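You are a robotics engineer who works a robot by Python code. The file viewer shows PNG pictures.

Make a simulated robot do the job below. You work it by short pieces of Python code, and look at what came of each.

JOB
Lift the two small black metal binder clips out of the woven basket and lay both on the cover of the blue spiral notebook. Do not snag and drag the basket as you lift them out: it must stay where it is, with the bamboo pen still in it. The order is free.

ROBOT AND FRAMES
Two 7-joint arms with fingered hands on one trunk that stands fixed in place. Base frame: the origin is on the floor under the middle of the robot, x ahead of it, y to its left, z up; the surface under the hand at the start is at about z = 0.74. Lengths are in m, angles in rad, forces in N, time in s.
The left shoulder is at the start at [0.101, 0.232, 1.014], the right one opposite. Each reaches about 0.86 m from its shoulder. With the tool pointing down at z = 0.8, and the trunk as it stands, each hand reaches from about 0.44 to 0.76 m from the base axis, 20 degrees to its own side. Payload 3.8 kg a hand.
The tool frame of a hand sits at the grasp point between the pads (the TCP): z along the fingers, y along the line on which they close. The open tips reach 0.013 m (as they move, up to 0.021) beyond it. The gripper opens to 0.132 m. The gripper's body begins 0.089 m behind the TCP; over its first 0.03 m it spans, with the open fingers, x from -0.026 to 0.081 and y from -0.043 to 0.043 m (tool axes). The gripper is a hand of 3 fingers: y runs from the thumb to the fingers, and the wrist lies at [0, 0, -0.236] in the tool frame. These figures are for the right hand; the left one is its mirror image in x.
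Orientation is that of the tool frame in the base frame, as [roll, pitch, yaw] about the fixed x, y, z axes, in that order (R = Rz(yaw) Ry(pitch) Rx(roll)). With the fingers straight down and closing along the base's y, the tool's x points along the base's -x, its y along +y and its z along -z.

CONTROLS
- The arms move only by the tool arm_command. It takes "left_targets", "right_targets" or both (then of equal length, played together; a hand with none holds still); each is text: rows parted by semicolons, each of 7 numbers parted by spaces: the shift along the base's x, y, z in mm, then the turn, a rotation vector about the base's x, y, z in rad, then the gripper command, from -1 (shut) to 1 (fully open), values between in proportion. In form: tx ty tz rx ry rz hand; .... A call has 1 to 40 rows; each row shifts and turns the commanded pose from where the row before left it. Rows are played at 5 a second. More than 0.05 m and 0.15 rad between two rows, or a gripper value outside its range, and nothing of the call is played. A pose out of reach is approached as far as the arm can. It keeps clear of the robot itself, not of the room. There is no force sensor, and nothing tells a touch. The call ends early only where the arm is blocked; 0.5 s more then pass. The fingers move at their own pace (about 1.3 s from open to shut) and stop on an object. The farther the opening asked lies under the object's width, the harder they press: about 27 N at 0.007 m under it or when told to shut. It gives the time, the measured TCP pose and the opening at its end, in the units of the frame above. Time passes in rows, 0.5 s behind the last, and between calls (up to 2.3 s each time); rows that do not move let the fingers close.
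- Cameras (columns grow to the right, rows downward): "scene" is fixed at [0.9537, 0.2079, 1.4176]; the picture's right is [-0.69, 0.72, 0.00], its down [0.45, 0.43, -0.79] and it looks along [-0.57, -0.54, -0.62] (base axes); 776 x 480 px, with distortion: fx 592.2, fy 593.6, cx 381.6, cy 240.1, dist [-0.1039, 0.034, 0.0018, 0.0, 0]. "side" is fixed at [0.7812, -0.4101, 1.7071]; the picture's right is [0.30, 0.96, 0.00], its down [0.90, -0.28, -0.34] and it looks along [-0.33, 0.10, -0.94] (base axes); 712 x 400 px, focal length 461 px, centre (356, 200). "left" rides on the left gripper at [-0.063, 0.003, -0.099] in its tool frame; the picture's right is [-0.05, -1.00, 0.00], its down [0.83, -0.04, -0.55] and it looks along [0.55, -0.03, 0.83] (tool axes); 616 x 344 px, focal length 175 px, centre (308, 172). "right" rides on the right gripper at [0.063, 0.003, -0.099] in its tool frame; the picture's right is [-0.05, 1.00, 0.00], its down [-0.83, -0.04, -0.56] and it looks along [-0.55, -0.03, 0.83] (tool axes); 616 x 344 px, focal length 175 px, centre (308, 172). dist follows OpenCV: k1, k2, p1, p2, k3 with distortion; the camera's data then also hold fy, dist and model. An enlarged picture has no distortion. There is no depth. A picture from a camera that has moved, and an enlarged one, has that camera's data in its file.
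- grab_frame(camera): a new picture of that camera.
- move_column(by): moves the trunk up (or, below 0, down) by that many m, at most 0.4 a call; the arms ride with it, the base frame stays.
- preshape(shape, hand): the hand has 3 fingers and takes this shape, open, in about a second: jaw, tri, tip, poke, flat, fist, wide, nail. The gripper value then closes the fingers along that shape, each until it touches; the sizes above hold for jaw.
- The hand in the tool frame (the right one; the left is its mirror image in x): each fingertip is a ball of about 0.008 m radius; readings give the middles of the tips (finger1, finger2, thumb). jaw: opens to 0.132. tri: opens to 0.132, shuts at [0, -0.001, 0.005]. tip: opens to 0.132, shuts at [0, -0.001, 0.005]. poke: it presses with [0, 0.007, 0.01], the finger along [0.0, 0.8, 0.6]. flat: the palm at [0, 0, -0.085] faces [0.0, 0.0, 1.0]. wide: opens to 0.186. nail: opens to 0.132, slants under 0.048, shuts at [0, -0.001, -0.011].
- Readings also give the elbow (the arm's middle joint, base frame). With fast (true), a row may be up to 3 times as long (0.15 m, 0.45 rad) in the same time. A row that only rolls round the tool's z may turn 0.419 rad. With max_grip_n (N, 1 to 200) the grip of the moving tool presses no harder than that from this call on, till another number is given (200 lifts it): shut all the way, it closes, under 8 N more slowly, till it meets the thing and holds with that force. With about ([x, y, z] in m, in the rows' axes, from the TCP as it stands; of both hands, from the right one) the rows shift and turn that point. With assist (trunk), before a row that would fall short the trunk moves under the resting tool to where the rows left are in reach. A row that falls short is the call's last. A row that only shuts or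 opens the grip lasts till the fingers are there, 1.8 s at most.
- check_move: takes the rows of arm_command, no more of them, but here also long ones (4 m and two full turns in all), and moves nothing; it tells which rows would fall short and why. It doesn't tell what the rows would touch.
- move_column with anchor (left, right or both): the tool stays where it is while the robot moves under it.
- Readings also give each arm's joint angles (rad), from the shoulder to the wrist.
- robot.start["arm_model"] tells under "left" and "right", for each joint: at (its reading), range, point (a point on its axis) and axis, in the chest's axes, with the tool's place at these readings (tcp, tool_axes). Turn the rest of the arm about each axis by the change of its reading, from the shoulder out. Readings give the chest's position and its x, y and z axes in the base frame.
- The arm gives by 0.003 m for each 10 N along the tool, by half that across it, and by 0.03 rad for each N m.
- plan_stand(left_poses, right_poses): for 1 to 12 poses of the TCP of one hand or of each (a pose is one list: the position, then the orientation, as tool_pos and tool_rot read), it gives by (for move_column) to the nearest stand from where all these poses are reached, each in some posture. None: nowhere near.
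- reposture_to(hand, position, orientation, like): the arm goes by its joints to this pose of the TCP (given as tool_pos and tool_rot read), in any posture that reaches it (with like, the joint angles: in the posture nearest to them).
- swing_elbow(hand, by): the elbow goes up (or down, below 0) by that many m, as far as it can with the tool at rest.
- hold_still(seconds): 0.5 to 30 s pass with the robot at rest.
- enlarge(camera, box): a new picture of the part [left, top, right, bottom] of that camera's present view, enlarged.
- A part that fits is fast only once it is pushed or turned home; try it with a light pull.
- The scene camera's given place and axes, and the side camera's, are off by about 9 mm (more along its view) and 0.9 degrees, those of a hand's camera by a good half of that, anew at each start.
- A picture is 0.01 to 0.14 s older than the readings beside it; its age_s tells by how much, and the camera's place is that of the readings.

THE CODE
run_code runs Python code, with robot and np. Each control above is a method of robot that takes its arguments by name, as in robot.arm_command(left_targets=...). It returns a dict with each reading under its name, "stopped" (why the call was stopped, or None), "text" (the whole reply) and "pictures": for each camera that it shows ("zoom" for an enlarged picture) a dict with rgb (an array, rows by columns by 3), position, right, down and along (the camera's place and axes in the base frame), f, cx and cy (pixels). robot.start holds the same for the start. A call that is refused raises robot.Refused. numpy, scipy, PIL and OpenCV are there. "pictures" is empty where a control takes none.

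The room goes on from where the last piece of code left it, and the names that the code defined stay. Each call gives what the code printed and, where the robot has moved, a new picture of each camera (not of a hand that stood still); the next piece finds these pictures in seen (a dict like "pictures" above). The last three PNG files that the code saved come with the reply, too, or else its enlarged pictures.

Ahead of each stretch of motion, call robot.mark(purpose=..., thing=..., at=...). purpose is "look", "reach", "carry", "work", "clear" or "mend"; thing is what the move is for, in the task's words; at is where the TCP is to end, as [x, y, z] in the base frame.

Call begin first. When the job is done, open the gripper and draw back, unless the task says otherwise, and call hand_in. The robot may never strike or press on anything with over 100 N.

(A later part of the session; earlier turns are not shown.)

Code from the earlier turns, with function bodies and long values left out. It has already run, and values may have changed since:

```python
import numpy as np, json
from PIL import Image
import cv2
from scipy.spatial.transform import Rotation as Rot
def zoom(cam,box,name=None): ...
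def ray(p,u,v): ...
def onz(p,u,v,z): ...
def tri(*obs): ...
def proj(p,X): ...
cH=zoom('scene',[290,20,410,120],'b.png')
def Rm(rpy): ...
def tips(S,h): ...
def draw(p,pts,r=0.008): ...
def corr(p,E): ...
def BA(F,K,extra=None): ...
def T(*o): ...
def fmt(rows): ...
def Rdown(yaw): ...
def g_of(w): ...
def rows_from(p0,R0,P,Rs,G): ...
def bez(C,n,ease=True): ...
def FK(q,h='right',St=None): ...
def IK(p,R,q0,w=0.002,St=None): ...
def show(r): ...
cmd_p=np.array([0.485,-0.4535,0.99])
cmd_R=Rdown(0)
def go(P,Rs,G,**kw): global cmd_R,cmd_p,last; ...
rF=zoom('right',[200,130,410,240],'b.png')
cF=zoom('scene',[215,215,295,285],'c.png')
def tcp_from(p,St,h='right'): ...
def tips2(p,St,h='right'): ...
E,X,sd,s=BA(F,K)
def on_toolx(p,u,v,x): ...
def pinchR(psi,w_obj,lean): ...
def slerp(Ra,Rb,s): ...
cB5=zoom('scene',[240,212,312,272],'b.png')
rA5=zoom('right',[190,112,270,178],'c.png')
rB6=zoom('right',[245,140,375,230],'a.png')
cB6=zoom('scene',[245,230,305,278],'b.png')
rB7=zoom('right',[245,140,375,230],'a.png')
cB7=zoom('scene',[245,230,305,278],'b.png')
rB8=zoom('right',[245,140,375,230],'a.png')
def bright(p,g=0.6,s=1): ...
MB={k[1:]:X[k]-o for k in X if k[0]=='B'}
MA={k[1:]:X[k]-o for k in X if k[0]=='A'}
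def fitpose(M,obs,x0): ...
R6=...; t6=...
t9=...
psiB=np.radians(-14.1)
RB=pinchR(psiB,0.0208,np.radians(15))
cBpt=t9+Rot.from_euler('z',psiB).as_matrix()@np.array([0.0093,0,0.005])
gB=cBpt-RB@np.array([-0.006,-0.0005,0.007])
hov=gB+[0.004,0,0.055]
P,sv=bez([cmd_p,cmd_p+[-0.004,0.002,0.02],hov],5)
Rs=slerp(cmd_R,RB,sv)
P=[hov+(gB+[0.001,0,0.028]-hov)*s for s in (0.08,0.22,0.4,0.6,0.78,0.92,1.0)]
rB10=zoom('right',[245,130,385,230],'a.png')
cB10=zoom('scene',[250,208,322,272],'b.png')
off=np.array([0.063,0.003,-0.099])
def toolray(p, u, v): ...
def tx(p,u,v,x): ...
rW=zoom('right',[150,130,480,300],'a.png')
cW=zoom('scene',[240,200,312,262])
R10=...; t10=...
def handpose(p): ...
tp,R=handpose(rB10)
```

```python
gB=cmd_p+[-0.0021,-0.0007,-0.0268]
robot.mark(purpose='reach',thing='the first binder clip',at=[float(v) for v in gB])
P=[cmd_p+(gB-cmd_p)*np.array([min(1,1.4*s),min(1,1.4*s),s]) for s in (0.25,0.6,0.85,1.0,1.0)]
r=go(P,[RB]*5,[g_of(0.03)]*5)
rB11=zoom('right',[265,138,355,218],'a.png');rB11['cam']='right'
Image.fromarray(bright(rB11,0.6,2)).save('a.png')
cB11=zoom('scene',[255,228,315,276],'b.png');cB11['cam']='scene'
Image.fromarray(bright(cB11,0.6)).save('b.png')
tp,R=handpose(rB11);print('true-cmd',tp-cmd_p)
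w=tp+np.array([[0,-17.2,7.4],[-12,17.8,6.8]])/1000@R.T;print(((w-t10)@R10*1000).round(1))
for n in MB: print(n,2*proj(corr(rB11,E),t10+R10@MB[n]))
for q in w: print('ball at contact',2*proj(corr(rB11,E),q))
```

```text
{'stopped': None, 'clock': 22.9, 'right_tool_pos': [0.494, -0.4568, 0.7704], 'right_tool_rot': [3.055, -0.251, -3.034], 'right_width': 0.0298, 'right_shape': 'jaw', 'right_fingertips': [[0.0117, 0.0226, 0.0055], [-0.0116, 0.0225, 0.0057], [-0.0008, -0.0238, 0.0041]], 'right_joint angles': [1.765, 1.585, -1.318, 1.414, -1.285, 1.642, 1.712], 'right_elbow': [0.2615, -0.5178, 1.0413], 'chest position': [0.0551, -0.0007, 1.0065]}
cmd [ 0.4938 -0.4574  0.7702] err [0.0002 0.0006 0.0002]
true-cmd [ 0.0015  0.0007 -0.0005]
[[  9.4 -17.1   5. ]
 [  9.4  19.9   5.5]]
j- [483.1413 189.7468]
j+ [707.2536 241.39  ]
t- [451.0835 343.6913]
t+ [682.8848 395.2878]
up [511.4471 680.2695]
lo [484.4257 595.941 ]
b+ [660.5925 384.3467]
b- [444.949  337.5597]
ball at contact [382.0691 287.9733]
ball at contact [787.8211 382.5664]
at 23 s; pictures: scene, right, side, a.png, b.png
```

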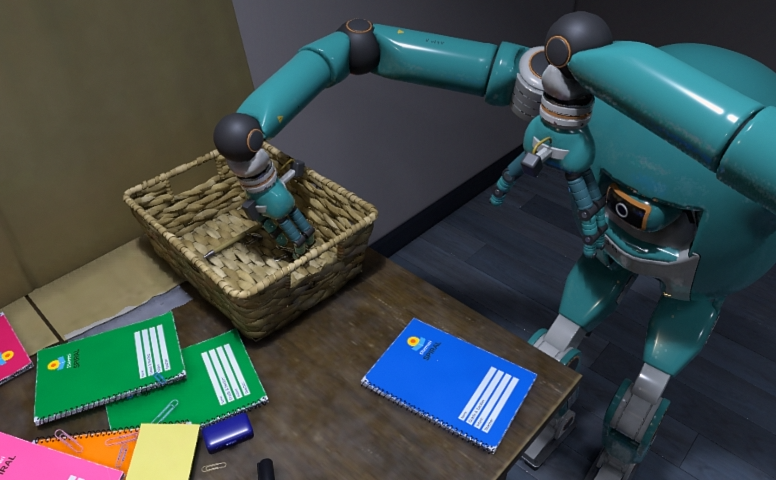

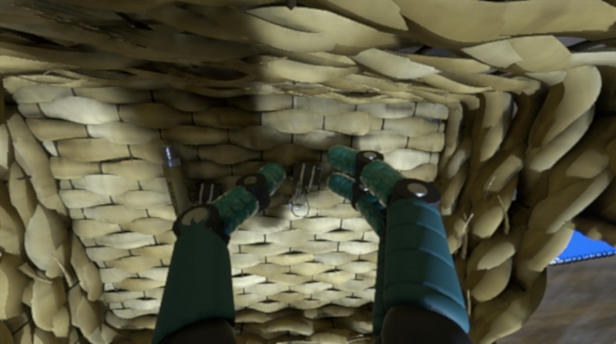

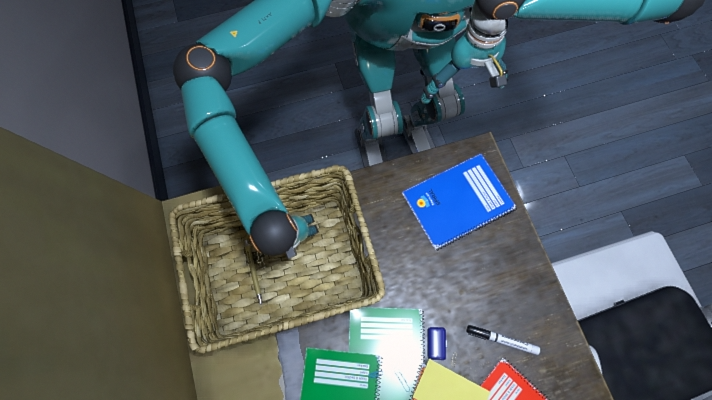

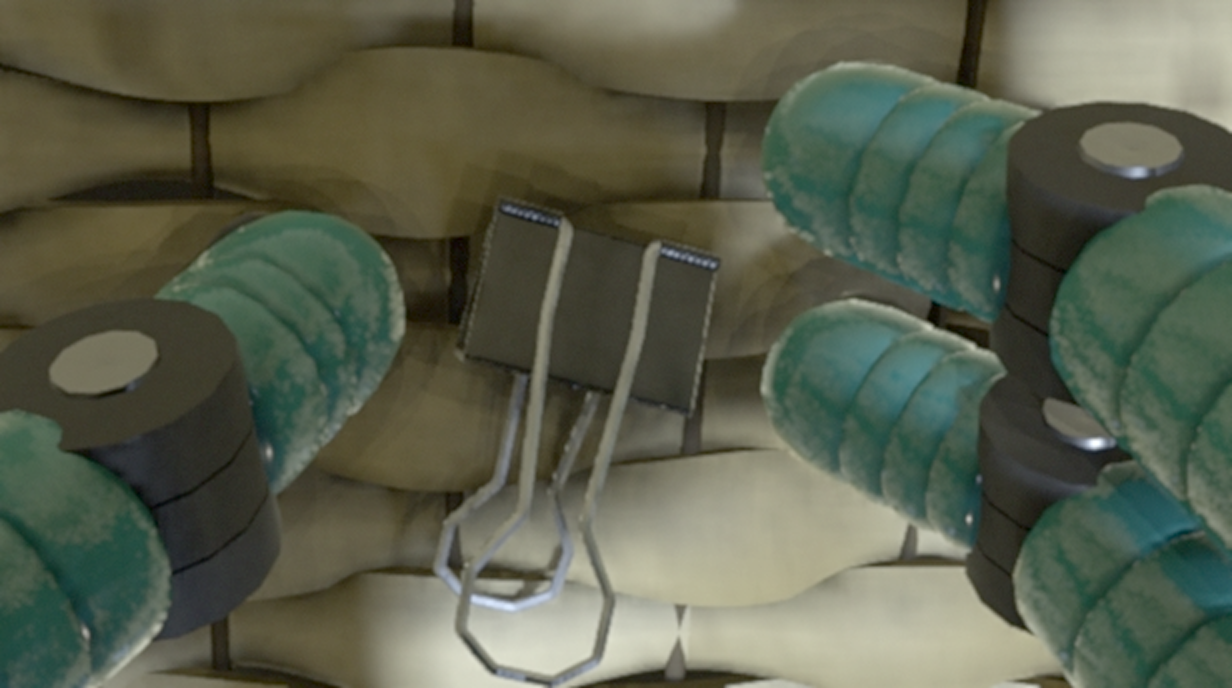

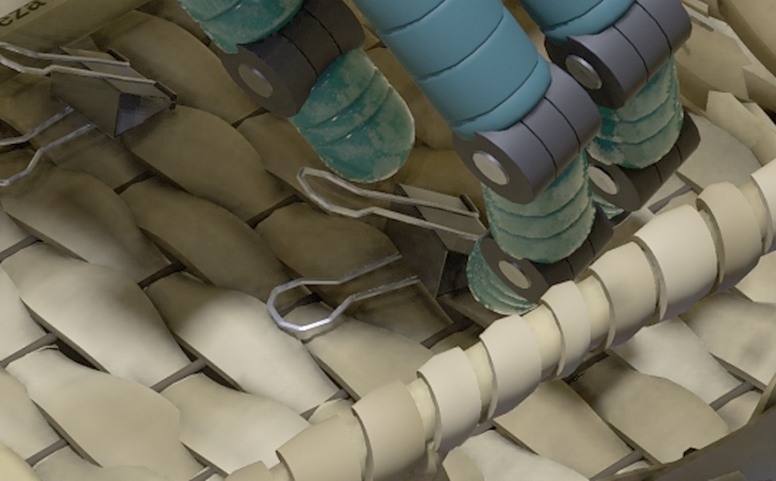

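```python
t11,R11=fitpose(MB,[('j-',rB11,250,101.5),('j+',rB11,360,131),('t-',rB11,230,178.5),('t+',rB11,346,206),('up',rB11,267,340),('lo',rB11,248,301),('up',cB11,300,174),('lo',cB11,272,314),('t+',cB11,447,247),('b+',cB11,438,297),('t-',cB11,397,184)],[0.49,-0.45,0.756,0,0,-0.2])
th=T((rB11,157.5,150),(cB11,368,137));f2=T((rB11,421.5,191.5),(cB11,510,272))
print(th,f2)
print(((np.array([th[0],f2[0]])-t11)@R11*1000).round(1))
tp,R=handpose(rB11);print(((np.array([th[0],f2[0]])-tp)@R*1000).round(1))
im=bright(cB11,0.6).copy()
for q in (th[0],f2[0]):
    uv=proj(corr(cB11,E),q);z=(q-cB11['position'])@cB11['along'];cv2.circle(im,tuple(int(round(v)) for v in uv),int(0.008*cB11['f']/z),(255,0,0),1)
im2=bright(rB11,0.6,2).copy()
for q in (th[0],f2[0]):
    uv=2*proj(corr(rB11,E),q);z=(q-rB11['position'])@rB11['along'];cv2.circle(im2,tuple(int(round(v)) for v in uv),int(2*0.008*rB11['f']/z),(255,0,0),1)
Image.fromarray(im).save('a.png');Image.fromarray(im2).save('b.png')
```

```text
pose [ 0.4904 -0.4532  0.757 ] [  0.2  -0.4 -14.1] res [-0.1 -0.4  0.3 -0.9  0.5 -0.3  0.5 -0.5 -0.7  0.9 -0.1  0.4  0.2  0.
 -0.   0.2 -0.1  0.3 -0.4 -0.1 -0.4 -0.1]
(array([ 0.4946, -0.4788,  0.7655]), [0.0002153853942332276, 0.00021538539423319376]) (array([ 0.5017, -0.433 ,  0.7653]), [0.0005287217235197248, 0.0005287217235197156])
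[[ 10.4 -23.8   8.5]
 [  6.1  22.4   8.1]]
[[  1.9 -22.2   2.9]
 [ -9.8  22.7   4.1]]
at 23 s; pictures: a.png, b.png
```

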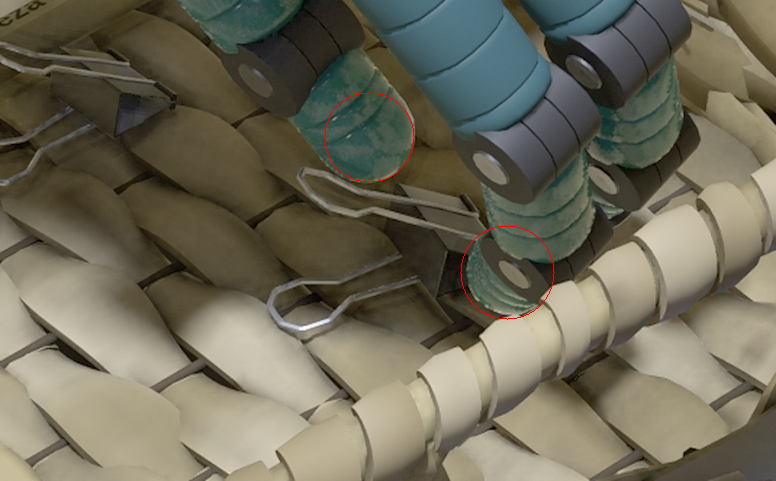

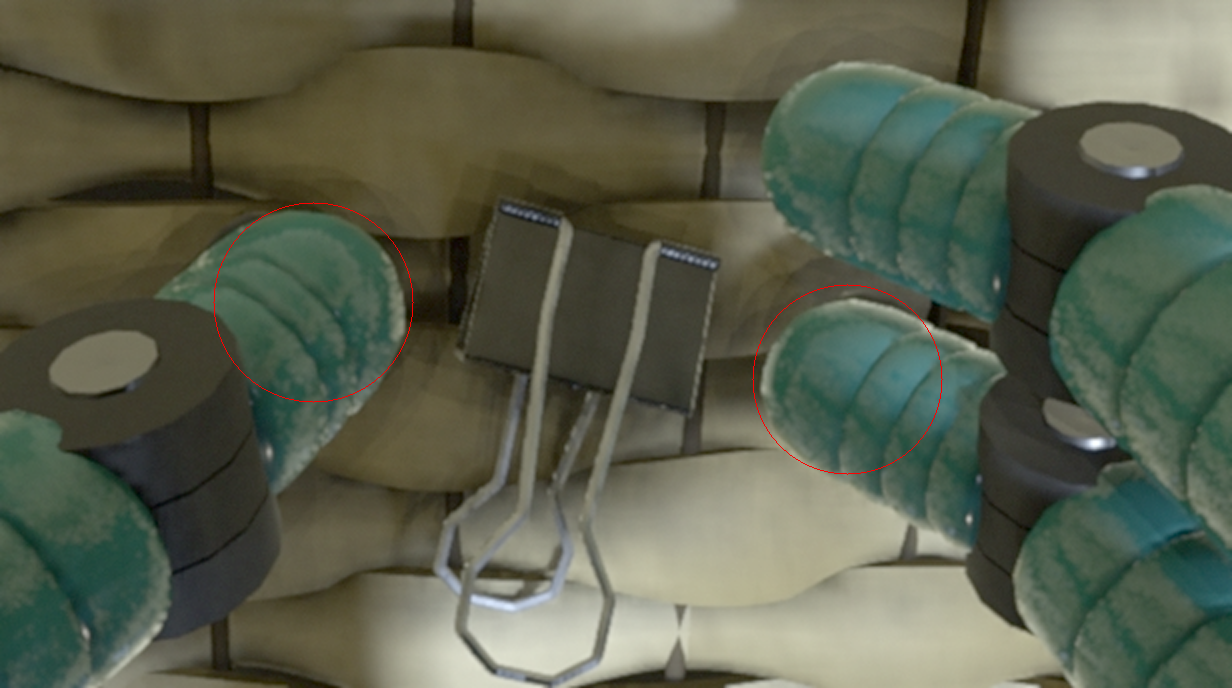

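```python
th=T((rB7,212,127),(cB7,369,186));f2=T((rB7,374,167),(cB7,471,289));print(th,f2)
print('shut, 1st try, in start-pose frame',((np.array([th[0],f2[0]])-t6)@R6*1000).round(1),t6)
th=T((rB6,182,124),(cB6,348,171));f2=T((rB6,405,164),(cB6,502,291));print(th,f2)
print('open, 1st try',((np.array([th[0],f2[0]])-t6)@R6*1000).round(1))
print(handpose(rB6)[0],handpose(rB7)[0],handpose(rB11)[0])
```

```text
(array([ 0.5179, -0.4776,  0.7643]), [0.0003086331702510396, 0.0003086331702507006]) (array([ 0.5225, -0.4449,  0.7629]), [0.0001261446439179284, 0.0001261446439178813])
shut, 1st try, in start-pose frame [[ 12.  -13.8   8.1]
 [ 12.9  19.3   6.9]] [ 0.5076 -0.4627  0.7559]
(array([ 0.5177, -0.4846,  0.7638]), [0.00018407846588567323, 0.0001840784658856849]) (array([ 0.5201, -0.4401,  0.7637]), [0.0005343188519842917, 0.0005343188519842247])
open, 1st try [[ 12.6 -20.8   7.5]
 [ 10.   23.8   7.9]]
[ 0.5152 -0.4642  0.7693] [ 0.5162 -0.4626  0.7678] [ 0.4953 -0.4567  0.7697]
at 23 s; pictures: none, as the robot has not moved
```

```python
d=R11@np.array([0.0017,0.0003,0]);p=cmd_p+[d[0],d[1],-0.0032]
r=go([p,p],[RB]*2,[g_of(0.03)]*2)
rB12=zoom('right',[265,138,355,218]);rB12['cam']='right'
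Image.fromarray(bright(rB12,0.6,2)).save('a.png')
cB12=zoom('scene',[255,228,315,276]);cB12['cam']='scene'
Image.fromarray(bright(cB12,0.6)).save('b.png')
tp,R=handpose(rB12);print('true',tp,'true-cmd',tp-cmd_p)
```

```text
{'stopped': None, 'clock': 23.5, 'right_tool_pos': [0.4953, -0.4573, 0.7698], 'right_tool_rot': [3.059, -0.246, -3.035], 'right_width': 0.0299, 'right_shape': 'jaw', 'right_fingertips': [[0.0117, 0.0226, 0.0055], [-0.0116, 0.0225, 0.0057], [0.0001, -0.0235, 0.0042]], 'right_joint angles': [1.765, 1.58, -1.318, 1.405, -1.29, 1.642, 1.712], 'right_elbow': [0.2618, -0.5148, 1.0409], 'chest position': [0.0546, -0.0005, 1.0065]}
cmd [ 0.4955 -0.4575  0.767 ] err [-0.0002  0.0002  0.0028]
true [ 0.4957 -0.4573  0.7693] true-cmd [0.0002 0.0002 0.0022]
at 23 s; pictures: scene, side, a.png, b.png
```

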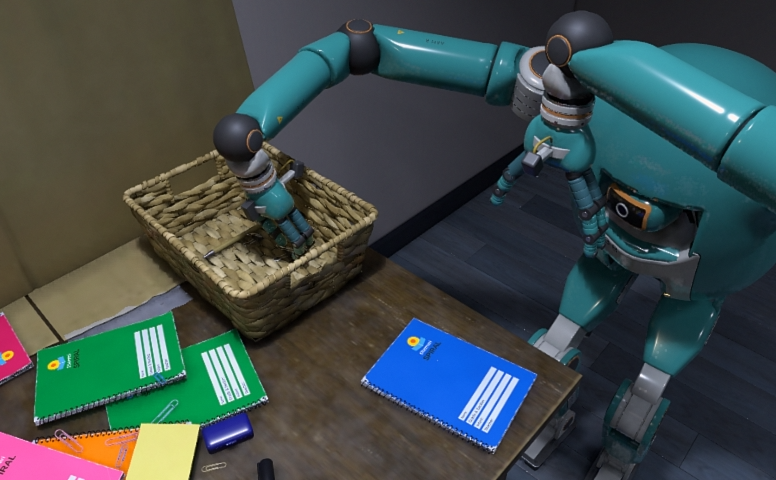

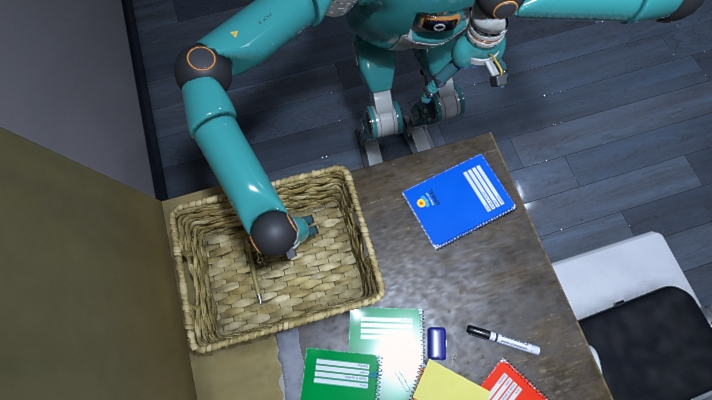

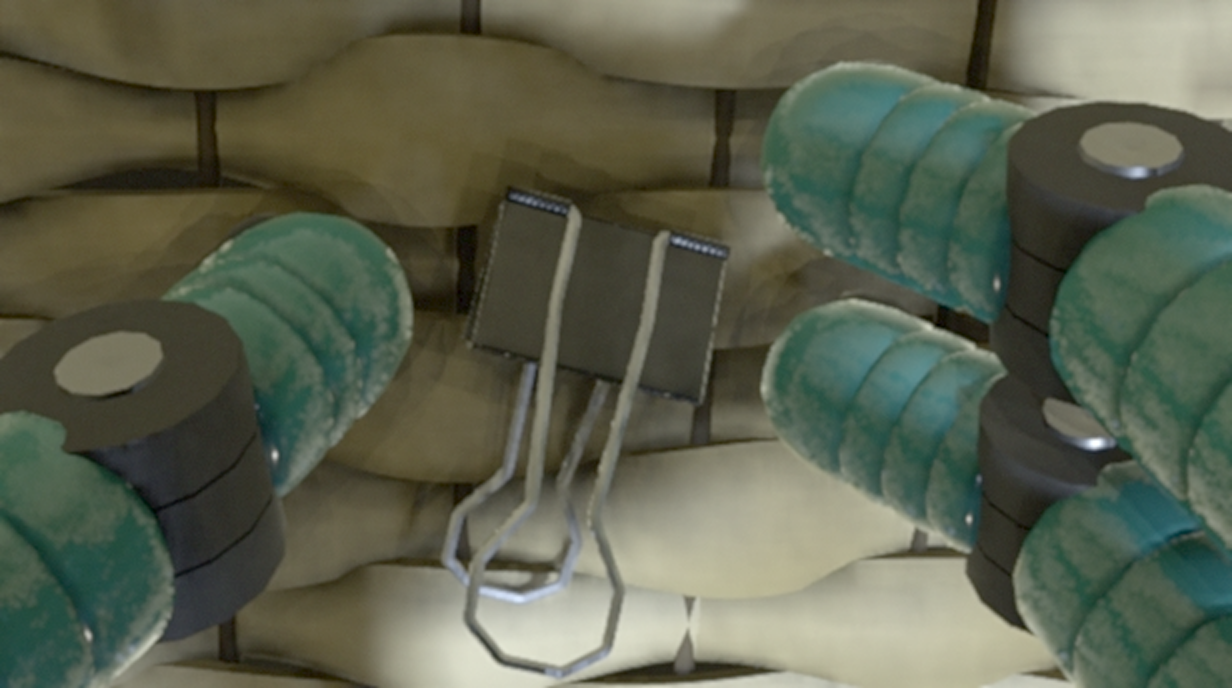

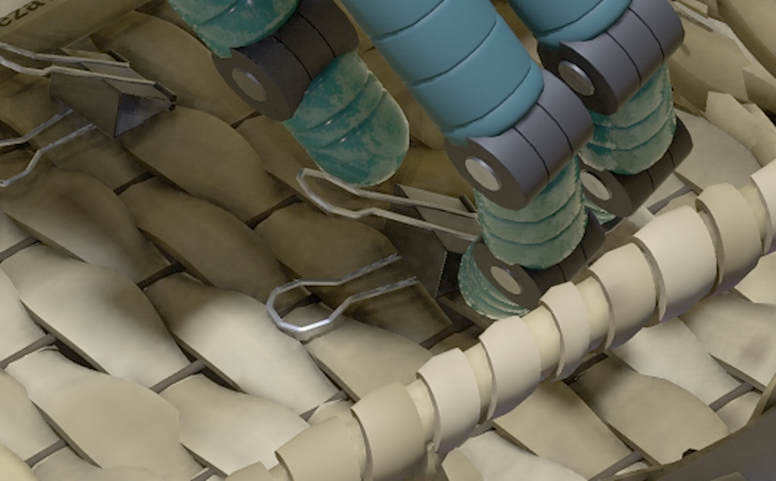

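```python
d=R11@np.array([0.0011,0.0,0]);p=cmd_p+[d[0],d[1],0.0026]
r=go([p,p,p,p,p],[RB]*5,[g_of(0.03),g_of(0.03),-1,-1,-1],max_grip_n=3)
rB13=zoom('right',[265,138,355,218]);rB13['cam']='right'
Image.fromarray(bright(rB13,0.6,2)).save('a.png')
cB13=zoom('scene',[255,228,315,276]);cB13['cam']='scene'
Image.fromarray(bright(cB13,0.6)).save('b.png')
tp,R=handpose(rB13);print('true',tp,'true-cmd',tp-cmd_p)
```

```text
{'stopped': None, 'clock': 25.3, 'right_tool_pos': [0.4956, -0.4581, 0.7701], 'right_tool_rot': [3.056, -0.248, -3.035], 'right_width': 0.0136, 'right_shape': 'jaw', 'right_fingertips': [[0.0121, 0.0061, 0.0039], [-0.0116, 0.0164, 0.0051], [-0.0002, -0.0177, 0.0033]], 'right_joint angles': [1.765, 1.578, -1.316, 1.398, -1.288, 1.644, 1.705], 'right_elbow': [0.2598, -0.513, 1.0419], 'chest position': [0.0551, -0.0008, 1.0064]}
cmd [ 0.4966 -0.4578  0.7696] err [-0.001  -0.0003  0.0005]
true [ 0.4963 -0.4585  0.7704] true-cmd [-0.0002 -0.0007  0.0008]
at 25 s; pictures: scene, right, side, a.png, b.png
```

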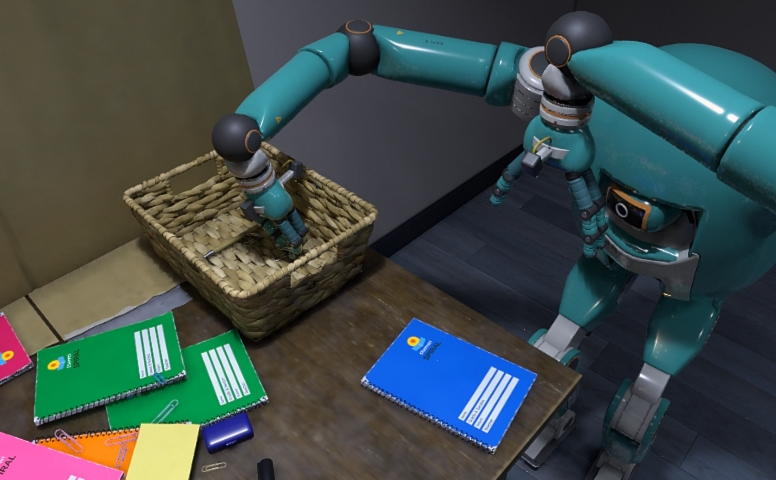

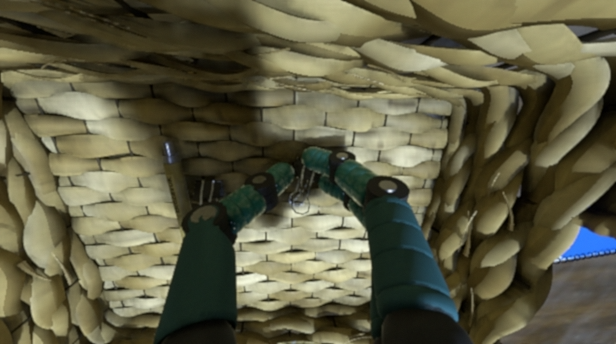

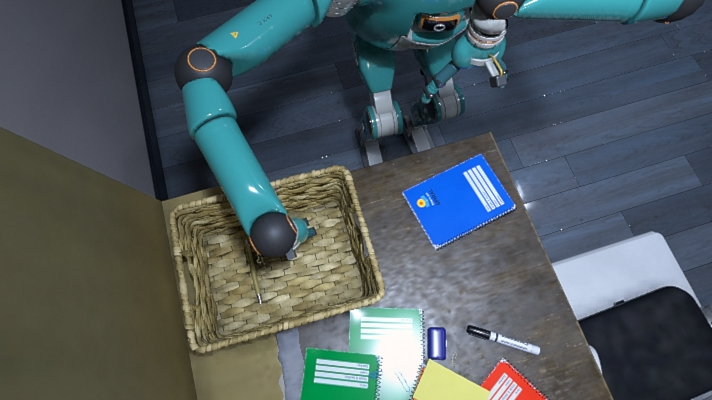

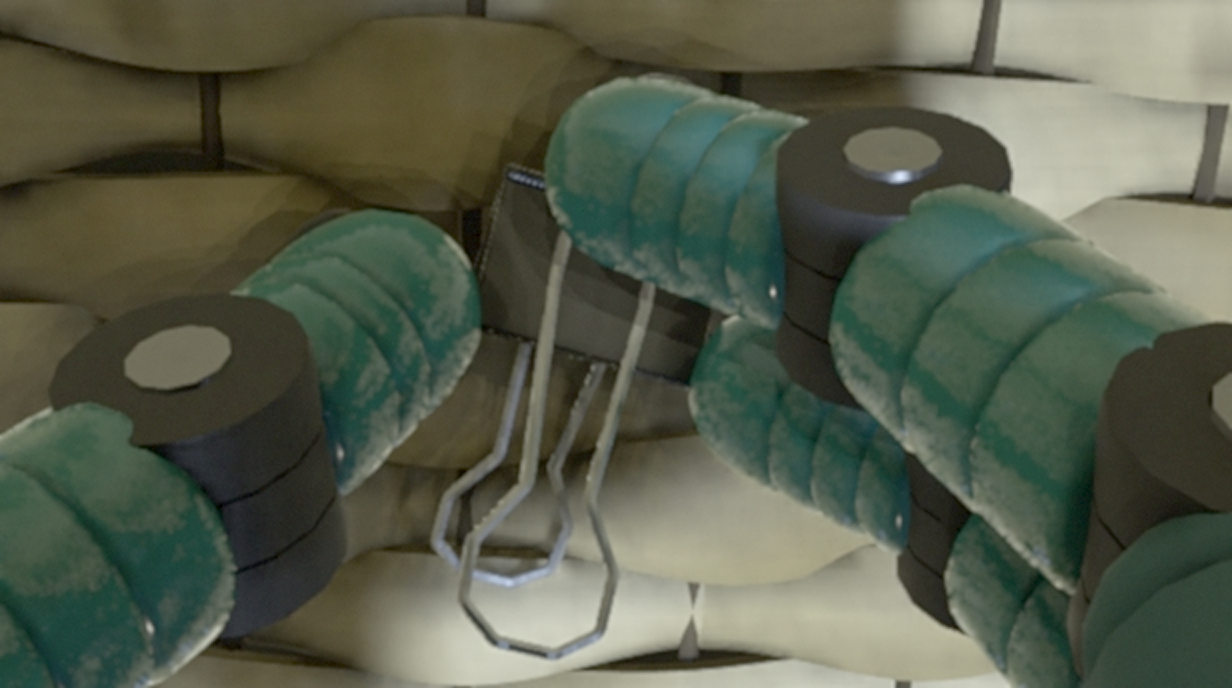

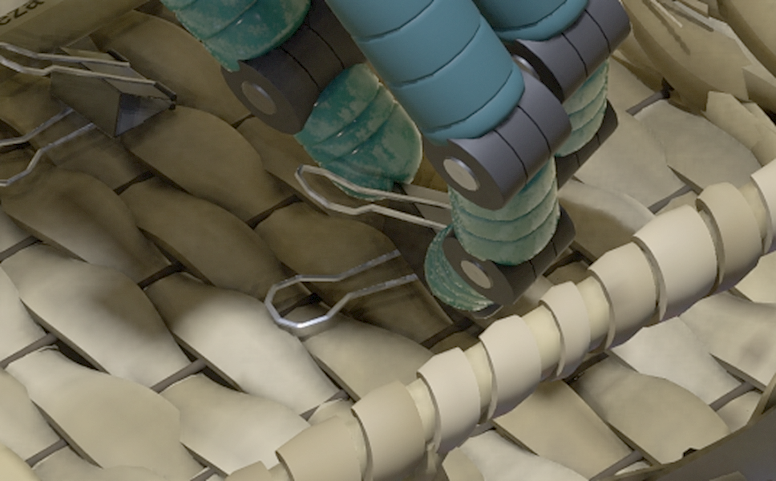

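```python
robot.mark(purpose='carry',thing='the first binder clip, to the blue notebook',at=[0.515,-0.075,0.762])
P=[cmd_p+[0.15*d,0,d] for d in (0.004,0.011,0.019,0.027,0.035)]
r=go(P,[RB]*5,[-1]*5)
rB14=zoom('right',[265,138,355,218]);rB14['cam']='right'
Image.fromarray(bright(rB14,0.6,2)).save('a.png')
cB14=zoom('scene',[250,215,310,263]);cB14['cam']='scene'
Image.fromarray(bright(cB14,0.6)).save('b.png')
```

```text
{'stopped': None, 'clock': 26.8, 'right_tool_pos': [0.5017, -0.4589, 0.804], 'right_tool_rot': [3.056, -0.248, -3.035], 'right_width': 0.0, 'right_shape': 'jaw', 'right_fingertips': [[0.0122, 0.0035, 0.0057], [-0.0117, 0.0059, 0.0049], [-0.0003, -0.0071, 0.0038]], 'right_joint angles': [1.822, 1.574, -1.286, 1.363, -1.29, 1.735, 1.703], 'right_elbow': [0.2663, -0.5105, 1.0457], 'chest position': [0.0551, -0.0008, 1.0064]}
cmd [ 0.5018 -0.4578  0.8046] err [-0.0001 -0.0011 -0.0006]
at 27 s; pictures: scene, right, side, a.png, b.png
```

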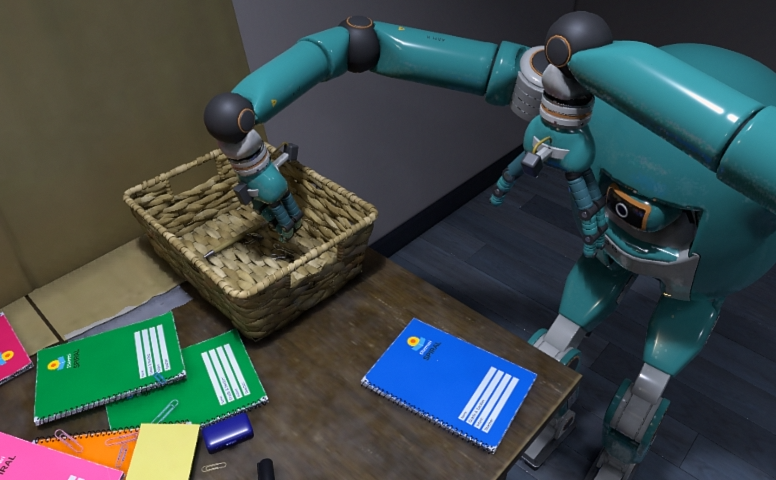

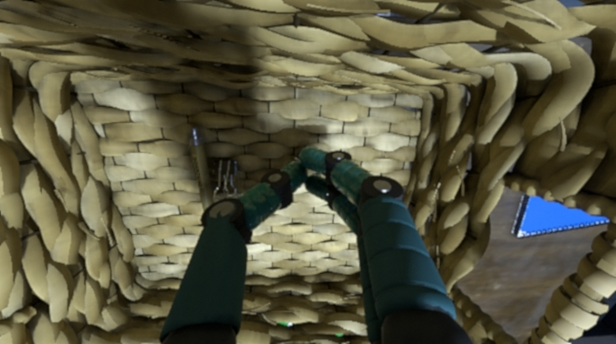

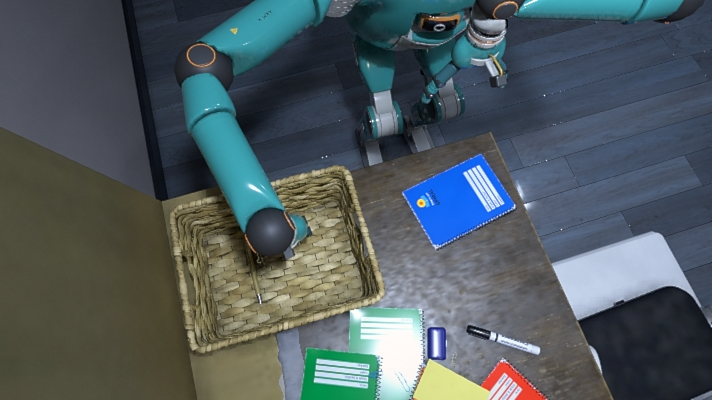

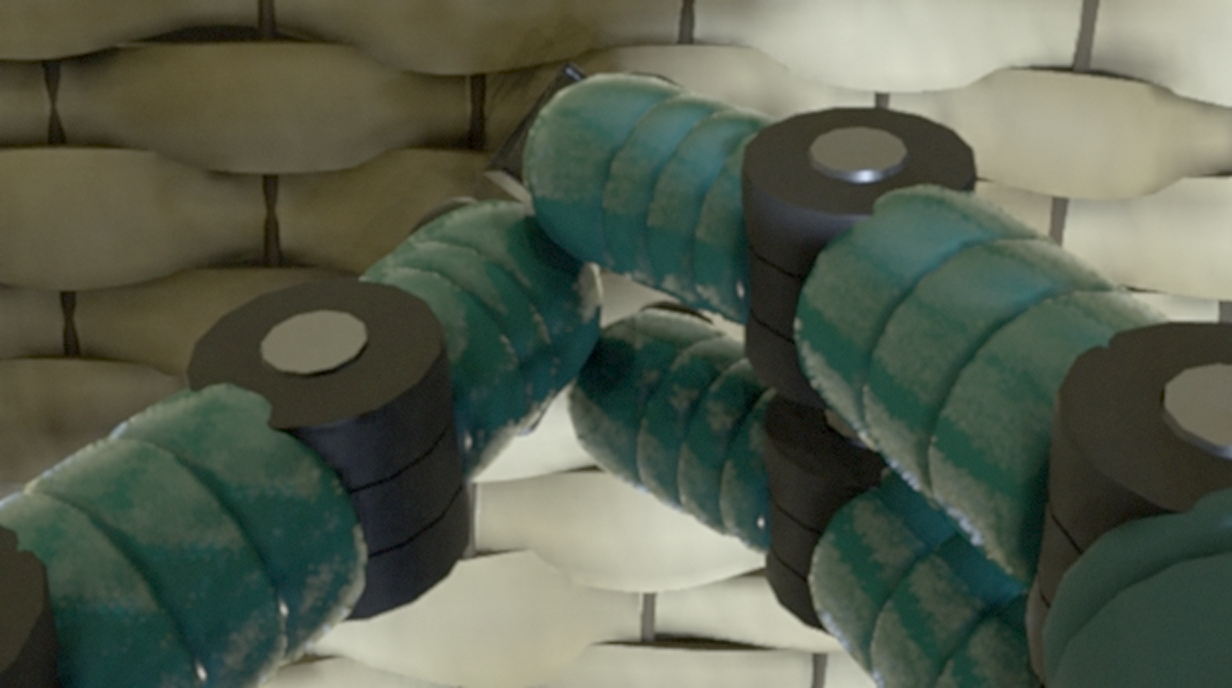

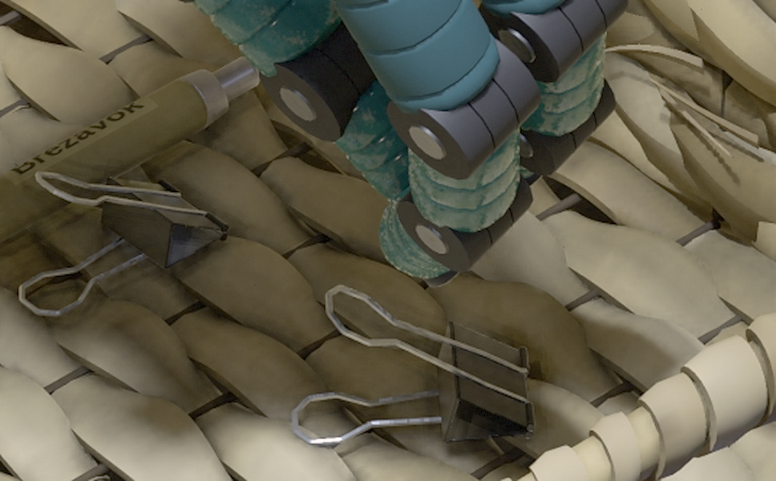

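```python
Image.fromarray(bright(rF,0.5,3)[150:850,250:1650]).save('a.png')
Image.fromarray(bright(cF,0.5,3)[250:1150,550:1650]).save('b.png')
Image.fromarray(bright(cH,0.6,3)[650:1350,550:1900]).save('c.png')
t14,R14=fitpose(MB,[('j-',rB14,284,34),('t-',rB14,243,87),('up',cB14,329,298),('lo',cB14,294,418),('j+',cB14,531,432),('j-',cB14,524,349),('t+',cB14,459,400),('t-',cB14,452,323),('b+',cB14,445,441)],[0.49,-0.45,0.756,0,0,-0.6])
```

```text
pose [ 0.496  -0.4499  0.7552] [ -1.6  -1.8 -35.1] res [-0.4 -0.8  2.  -1.  -0.3 -0.5 -0.7  0.4  0.  -0.6 -0.6 -0.2 -0.2  0.3
 -0.5 -0.1 -0.1  0.5]
at 27 s; pictures: a.png, b.png, c.png
```

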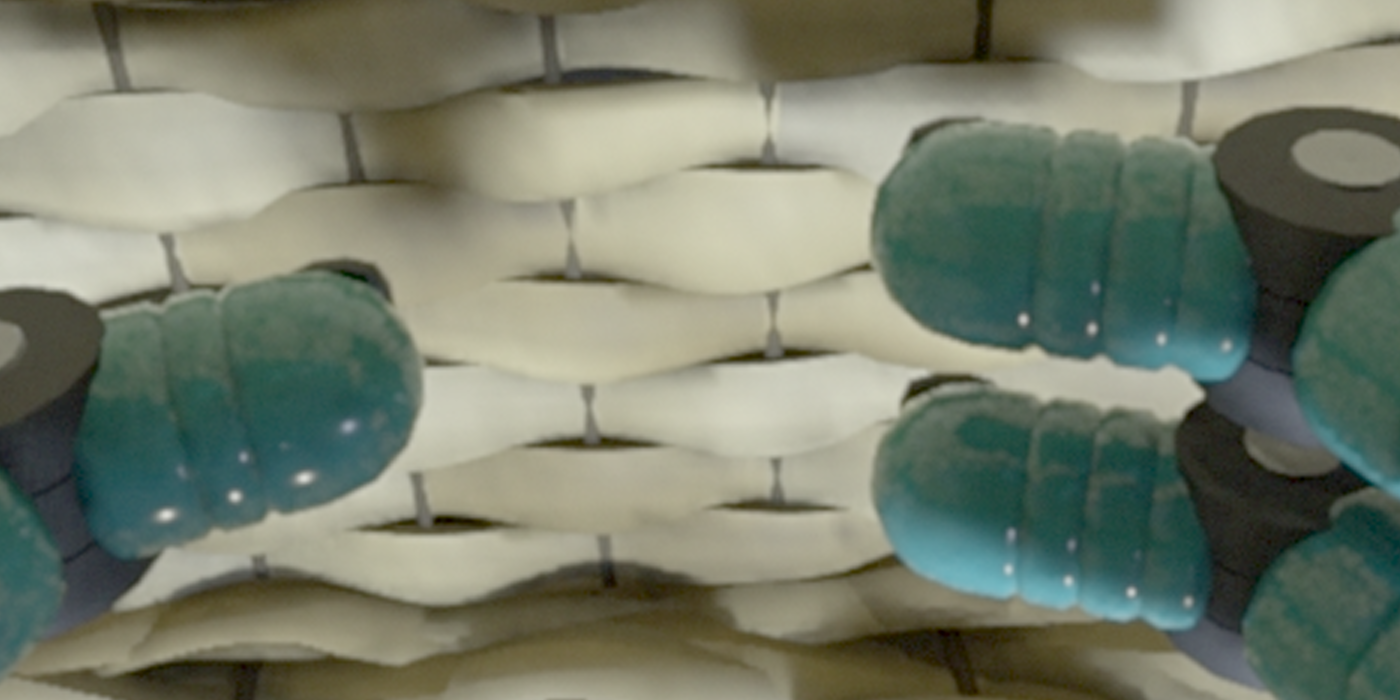

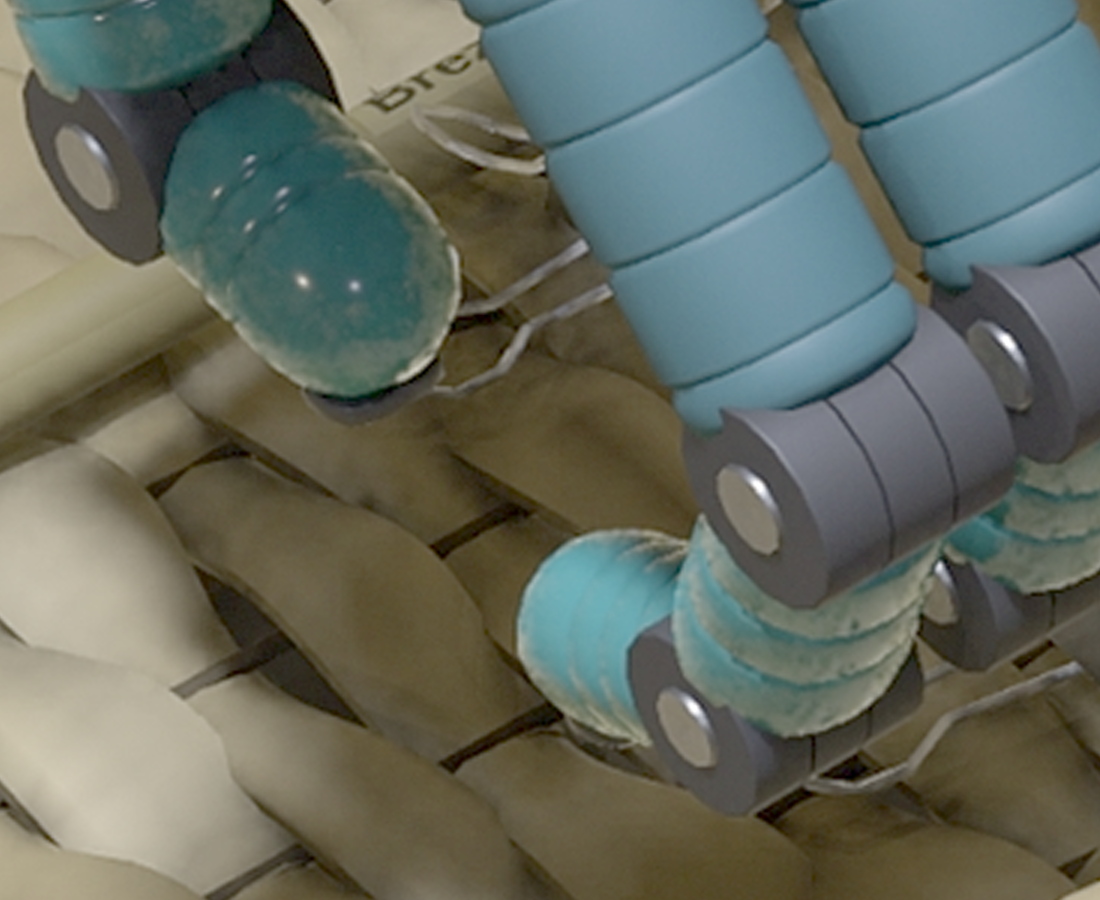

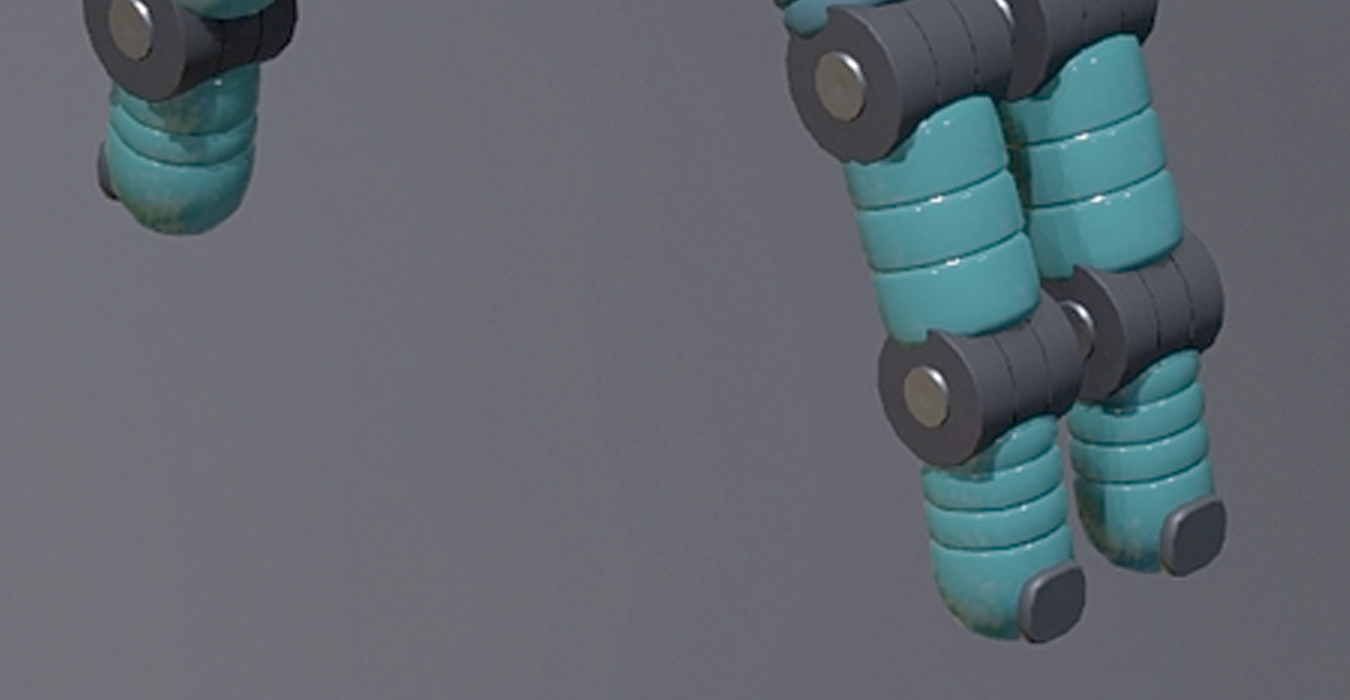

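```python
t12,R12=fitpose(MB,[('j-',rB12,255,95),('j+',rB12,365,125),('t-',rB12,235,173),('t+',rB12,350,201.5),('up',rB12,275,337),('lo',rB12,257,298),('up',cB12,300,174),('lo',cB12,272,314),('t+',cB12,447,247),('b+',cB12,438,297),('t-',cB12,397,184)],[0.49,-0.45,0.756,0,0,-0.2])
def on_handle(p,u,v,t,R,M):
    o,d=ray(corr(p,E),u,v);o=R.T@(o-t);d=R.T@d
    a=np.array([0.0005,0,0.001]);uu=M['up']-a;uu[1]=0;uu/=np.linalg.norm(uu);n=np.array([-uu[2],0,uu[0]])
    q=o+d*((a-o)@n)/(d@n)-a
    return np.round([1000*q@uu,1000*q[1]],1)
for uv in [(574,215),(547,365),(531,505),(482,560),(469,615),(497,658),(553,674),(606,651),(620,592),(596,522),(628,388),(663,238)]:
    print(uv,on_handle(rB12,uv[0]/2,uv[1]/2,t12,R12,MB))
tA,RA=fitpose(MA,[('j-',rA5,245,87),('j+',rA5,366,103),('t+',rA5,353,174),('up',rA5,266,301),('lo',rA5,308,290),('up',cB5,141,166),('lo',cB5,130,265)],[0.506,-0.53,0.758,0,0,0])
for uv in [(280,93),(268,168),(261,229),(235,255),(230,284),(245,298),(278,301),(301,290),(305,262),(294,232),(313,172),(326,100)]:
    print(uv,on_handle(rA5,*uv,tA,RA,MA))
```

```text
pose [ 0.4901 -0.4532  0.7568] [  0.4  -0.6 -13.6] res [-0.3  0.2  0.2 -0.5  0.3  0.1  0.6 -0.3 -1.1  0.9 -0.7  0.5  0.6  0.1
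  0.4  0.3  0.3  0.3 -0.  -0.  -0.1 -0. ]
(574, 215) [-0.1 -4.2]
(547, 365) [13.9 -4.1]
(531, 505) [25.9 -3.2]
(482, 560) [31.1 -6.3]
(469, 615) [35.6 -6.5]
(497, 658) [38.4 -3.6]
(553, 674) [38.8  1. ]
(606, 651) [36.2  4.9]
(620, 592) [31.4  5.3]
(596, 522) [26.2  2.3]
(628, 388) [14.3  3.1]
(663, 238) [0.1 4. ]
pose [ 0.5054 -0.5315  0.7572] [-0.5 -0.6 -0.3] res [ 0.2 -0.2 -0.4  0.3 -0.3  0.5 -0.8  0.5 -0.2 -0.   1.3  0.5  0.2  0.2]
(280, 93) [-0.6 -3.9]
(268, 168) [12.8 -3.2]
(261, 229) [23.2 -2.2]
(235, 255) [28.  -5.2]
(230, 284) [32.8 -5. ]
(245, 298) [34.8 -2.3]
(278, 301) [34.6  2.7]
(301, 290) [32.4  5.8]
(305, 262) [27.7  5.5]
(294, 232) [23.   2.9]
(313, 172) [12.4  3.9]
(326, 100) [-0.5  3.6]
at 27 s; pictures: none, as the robot has not moved
```

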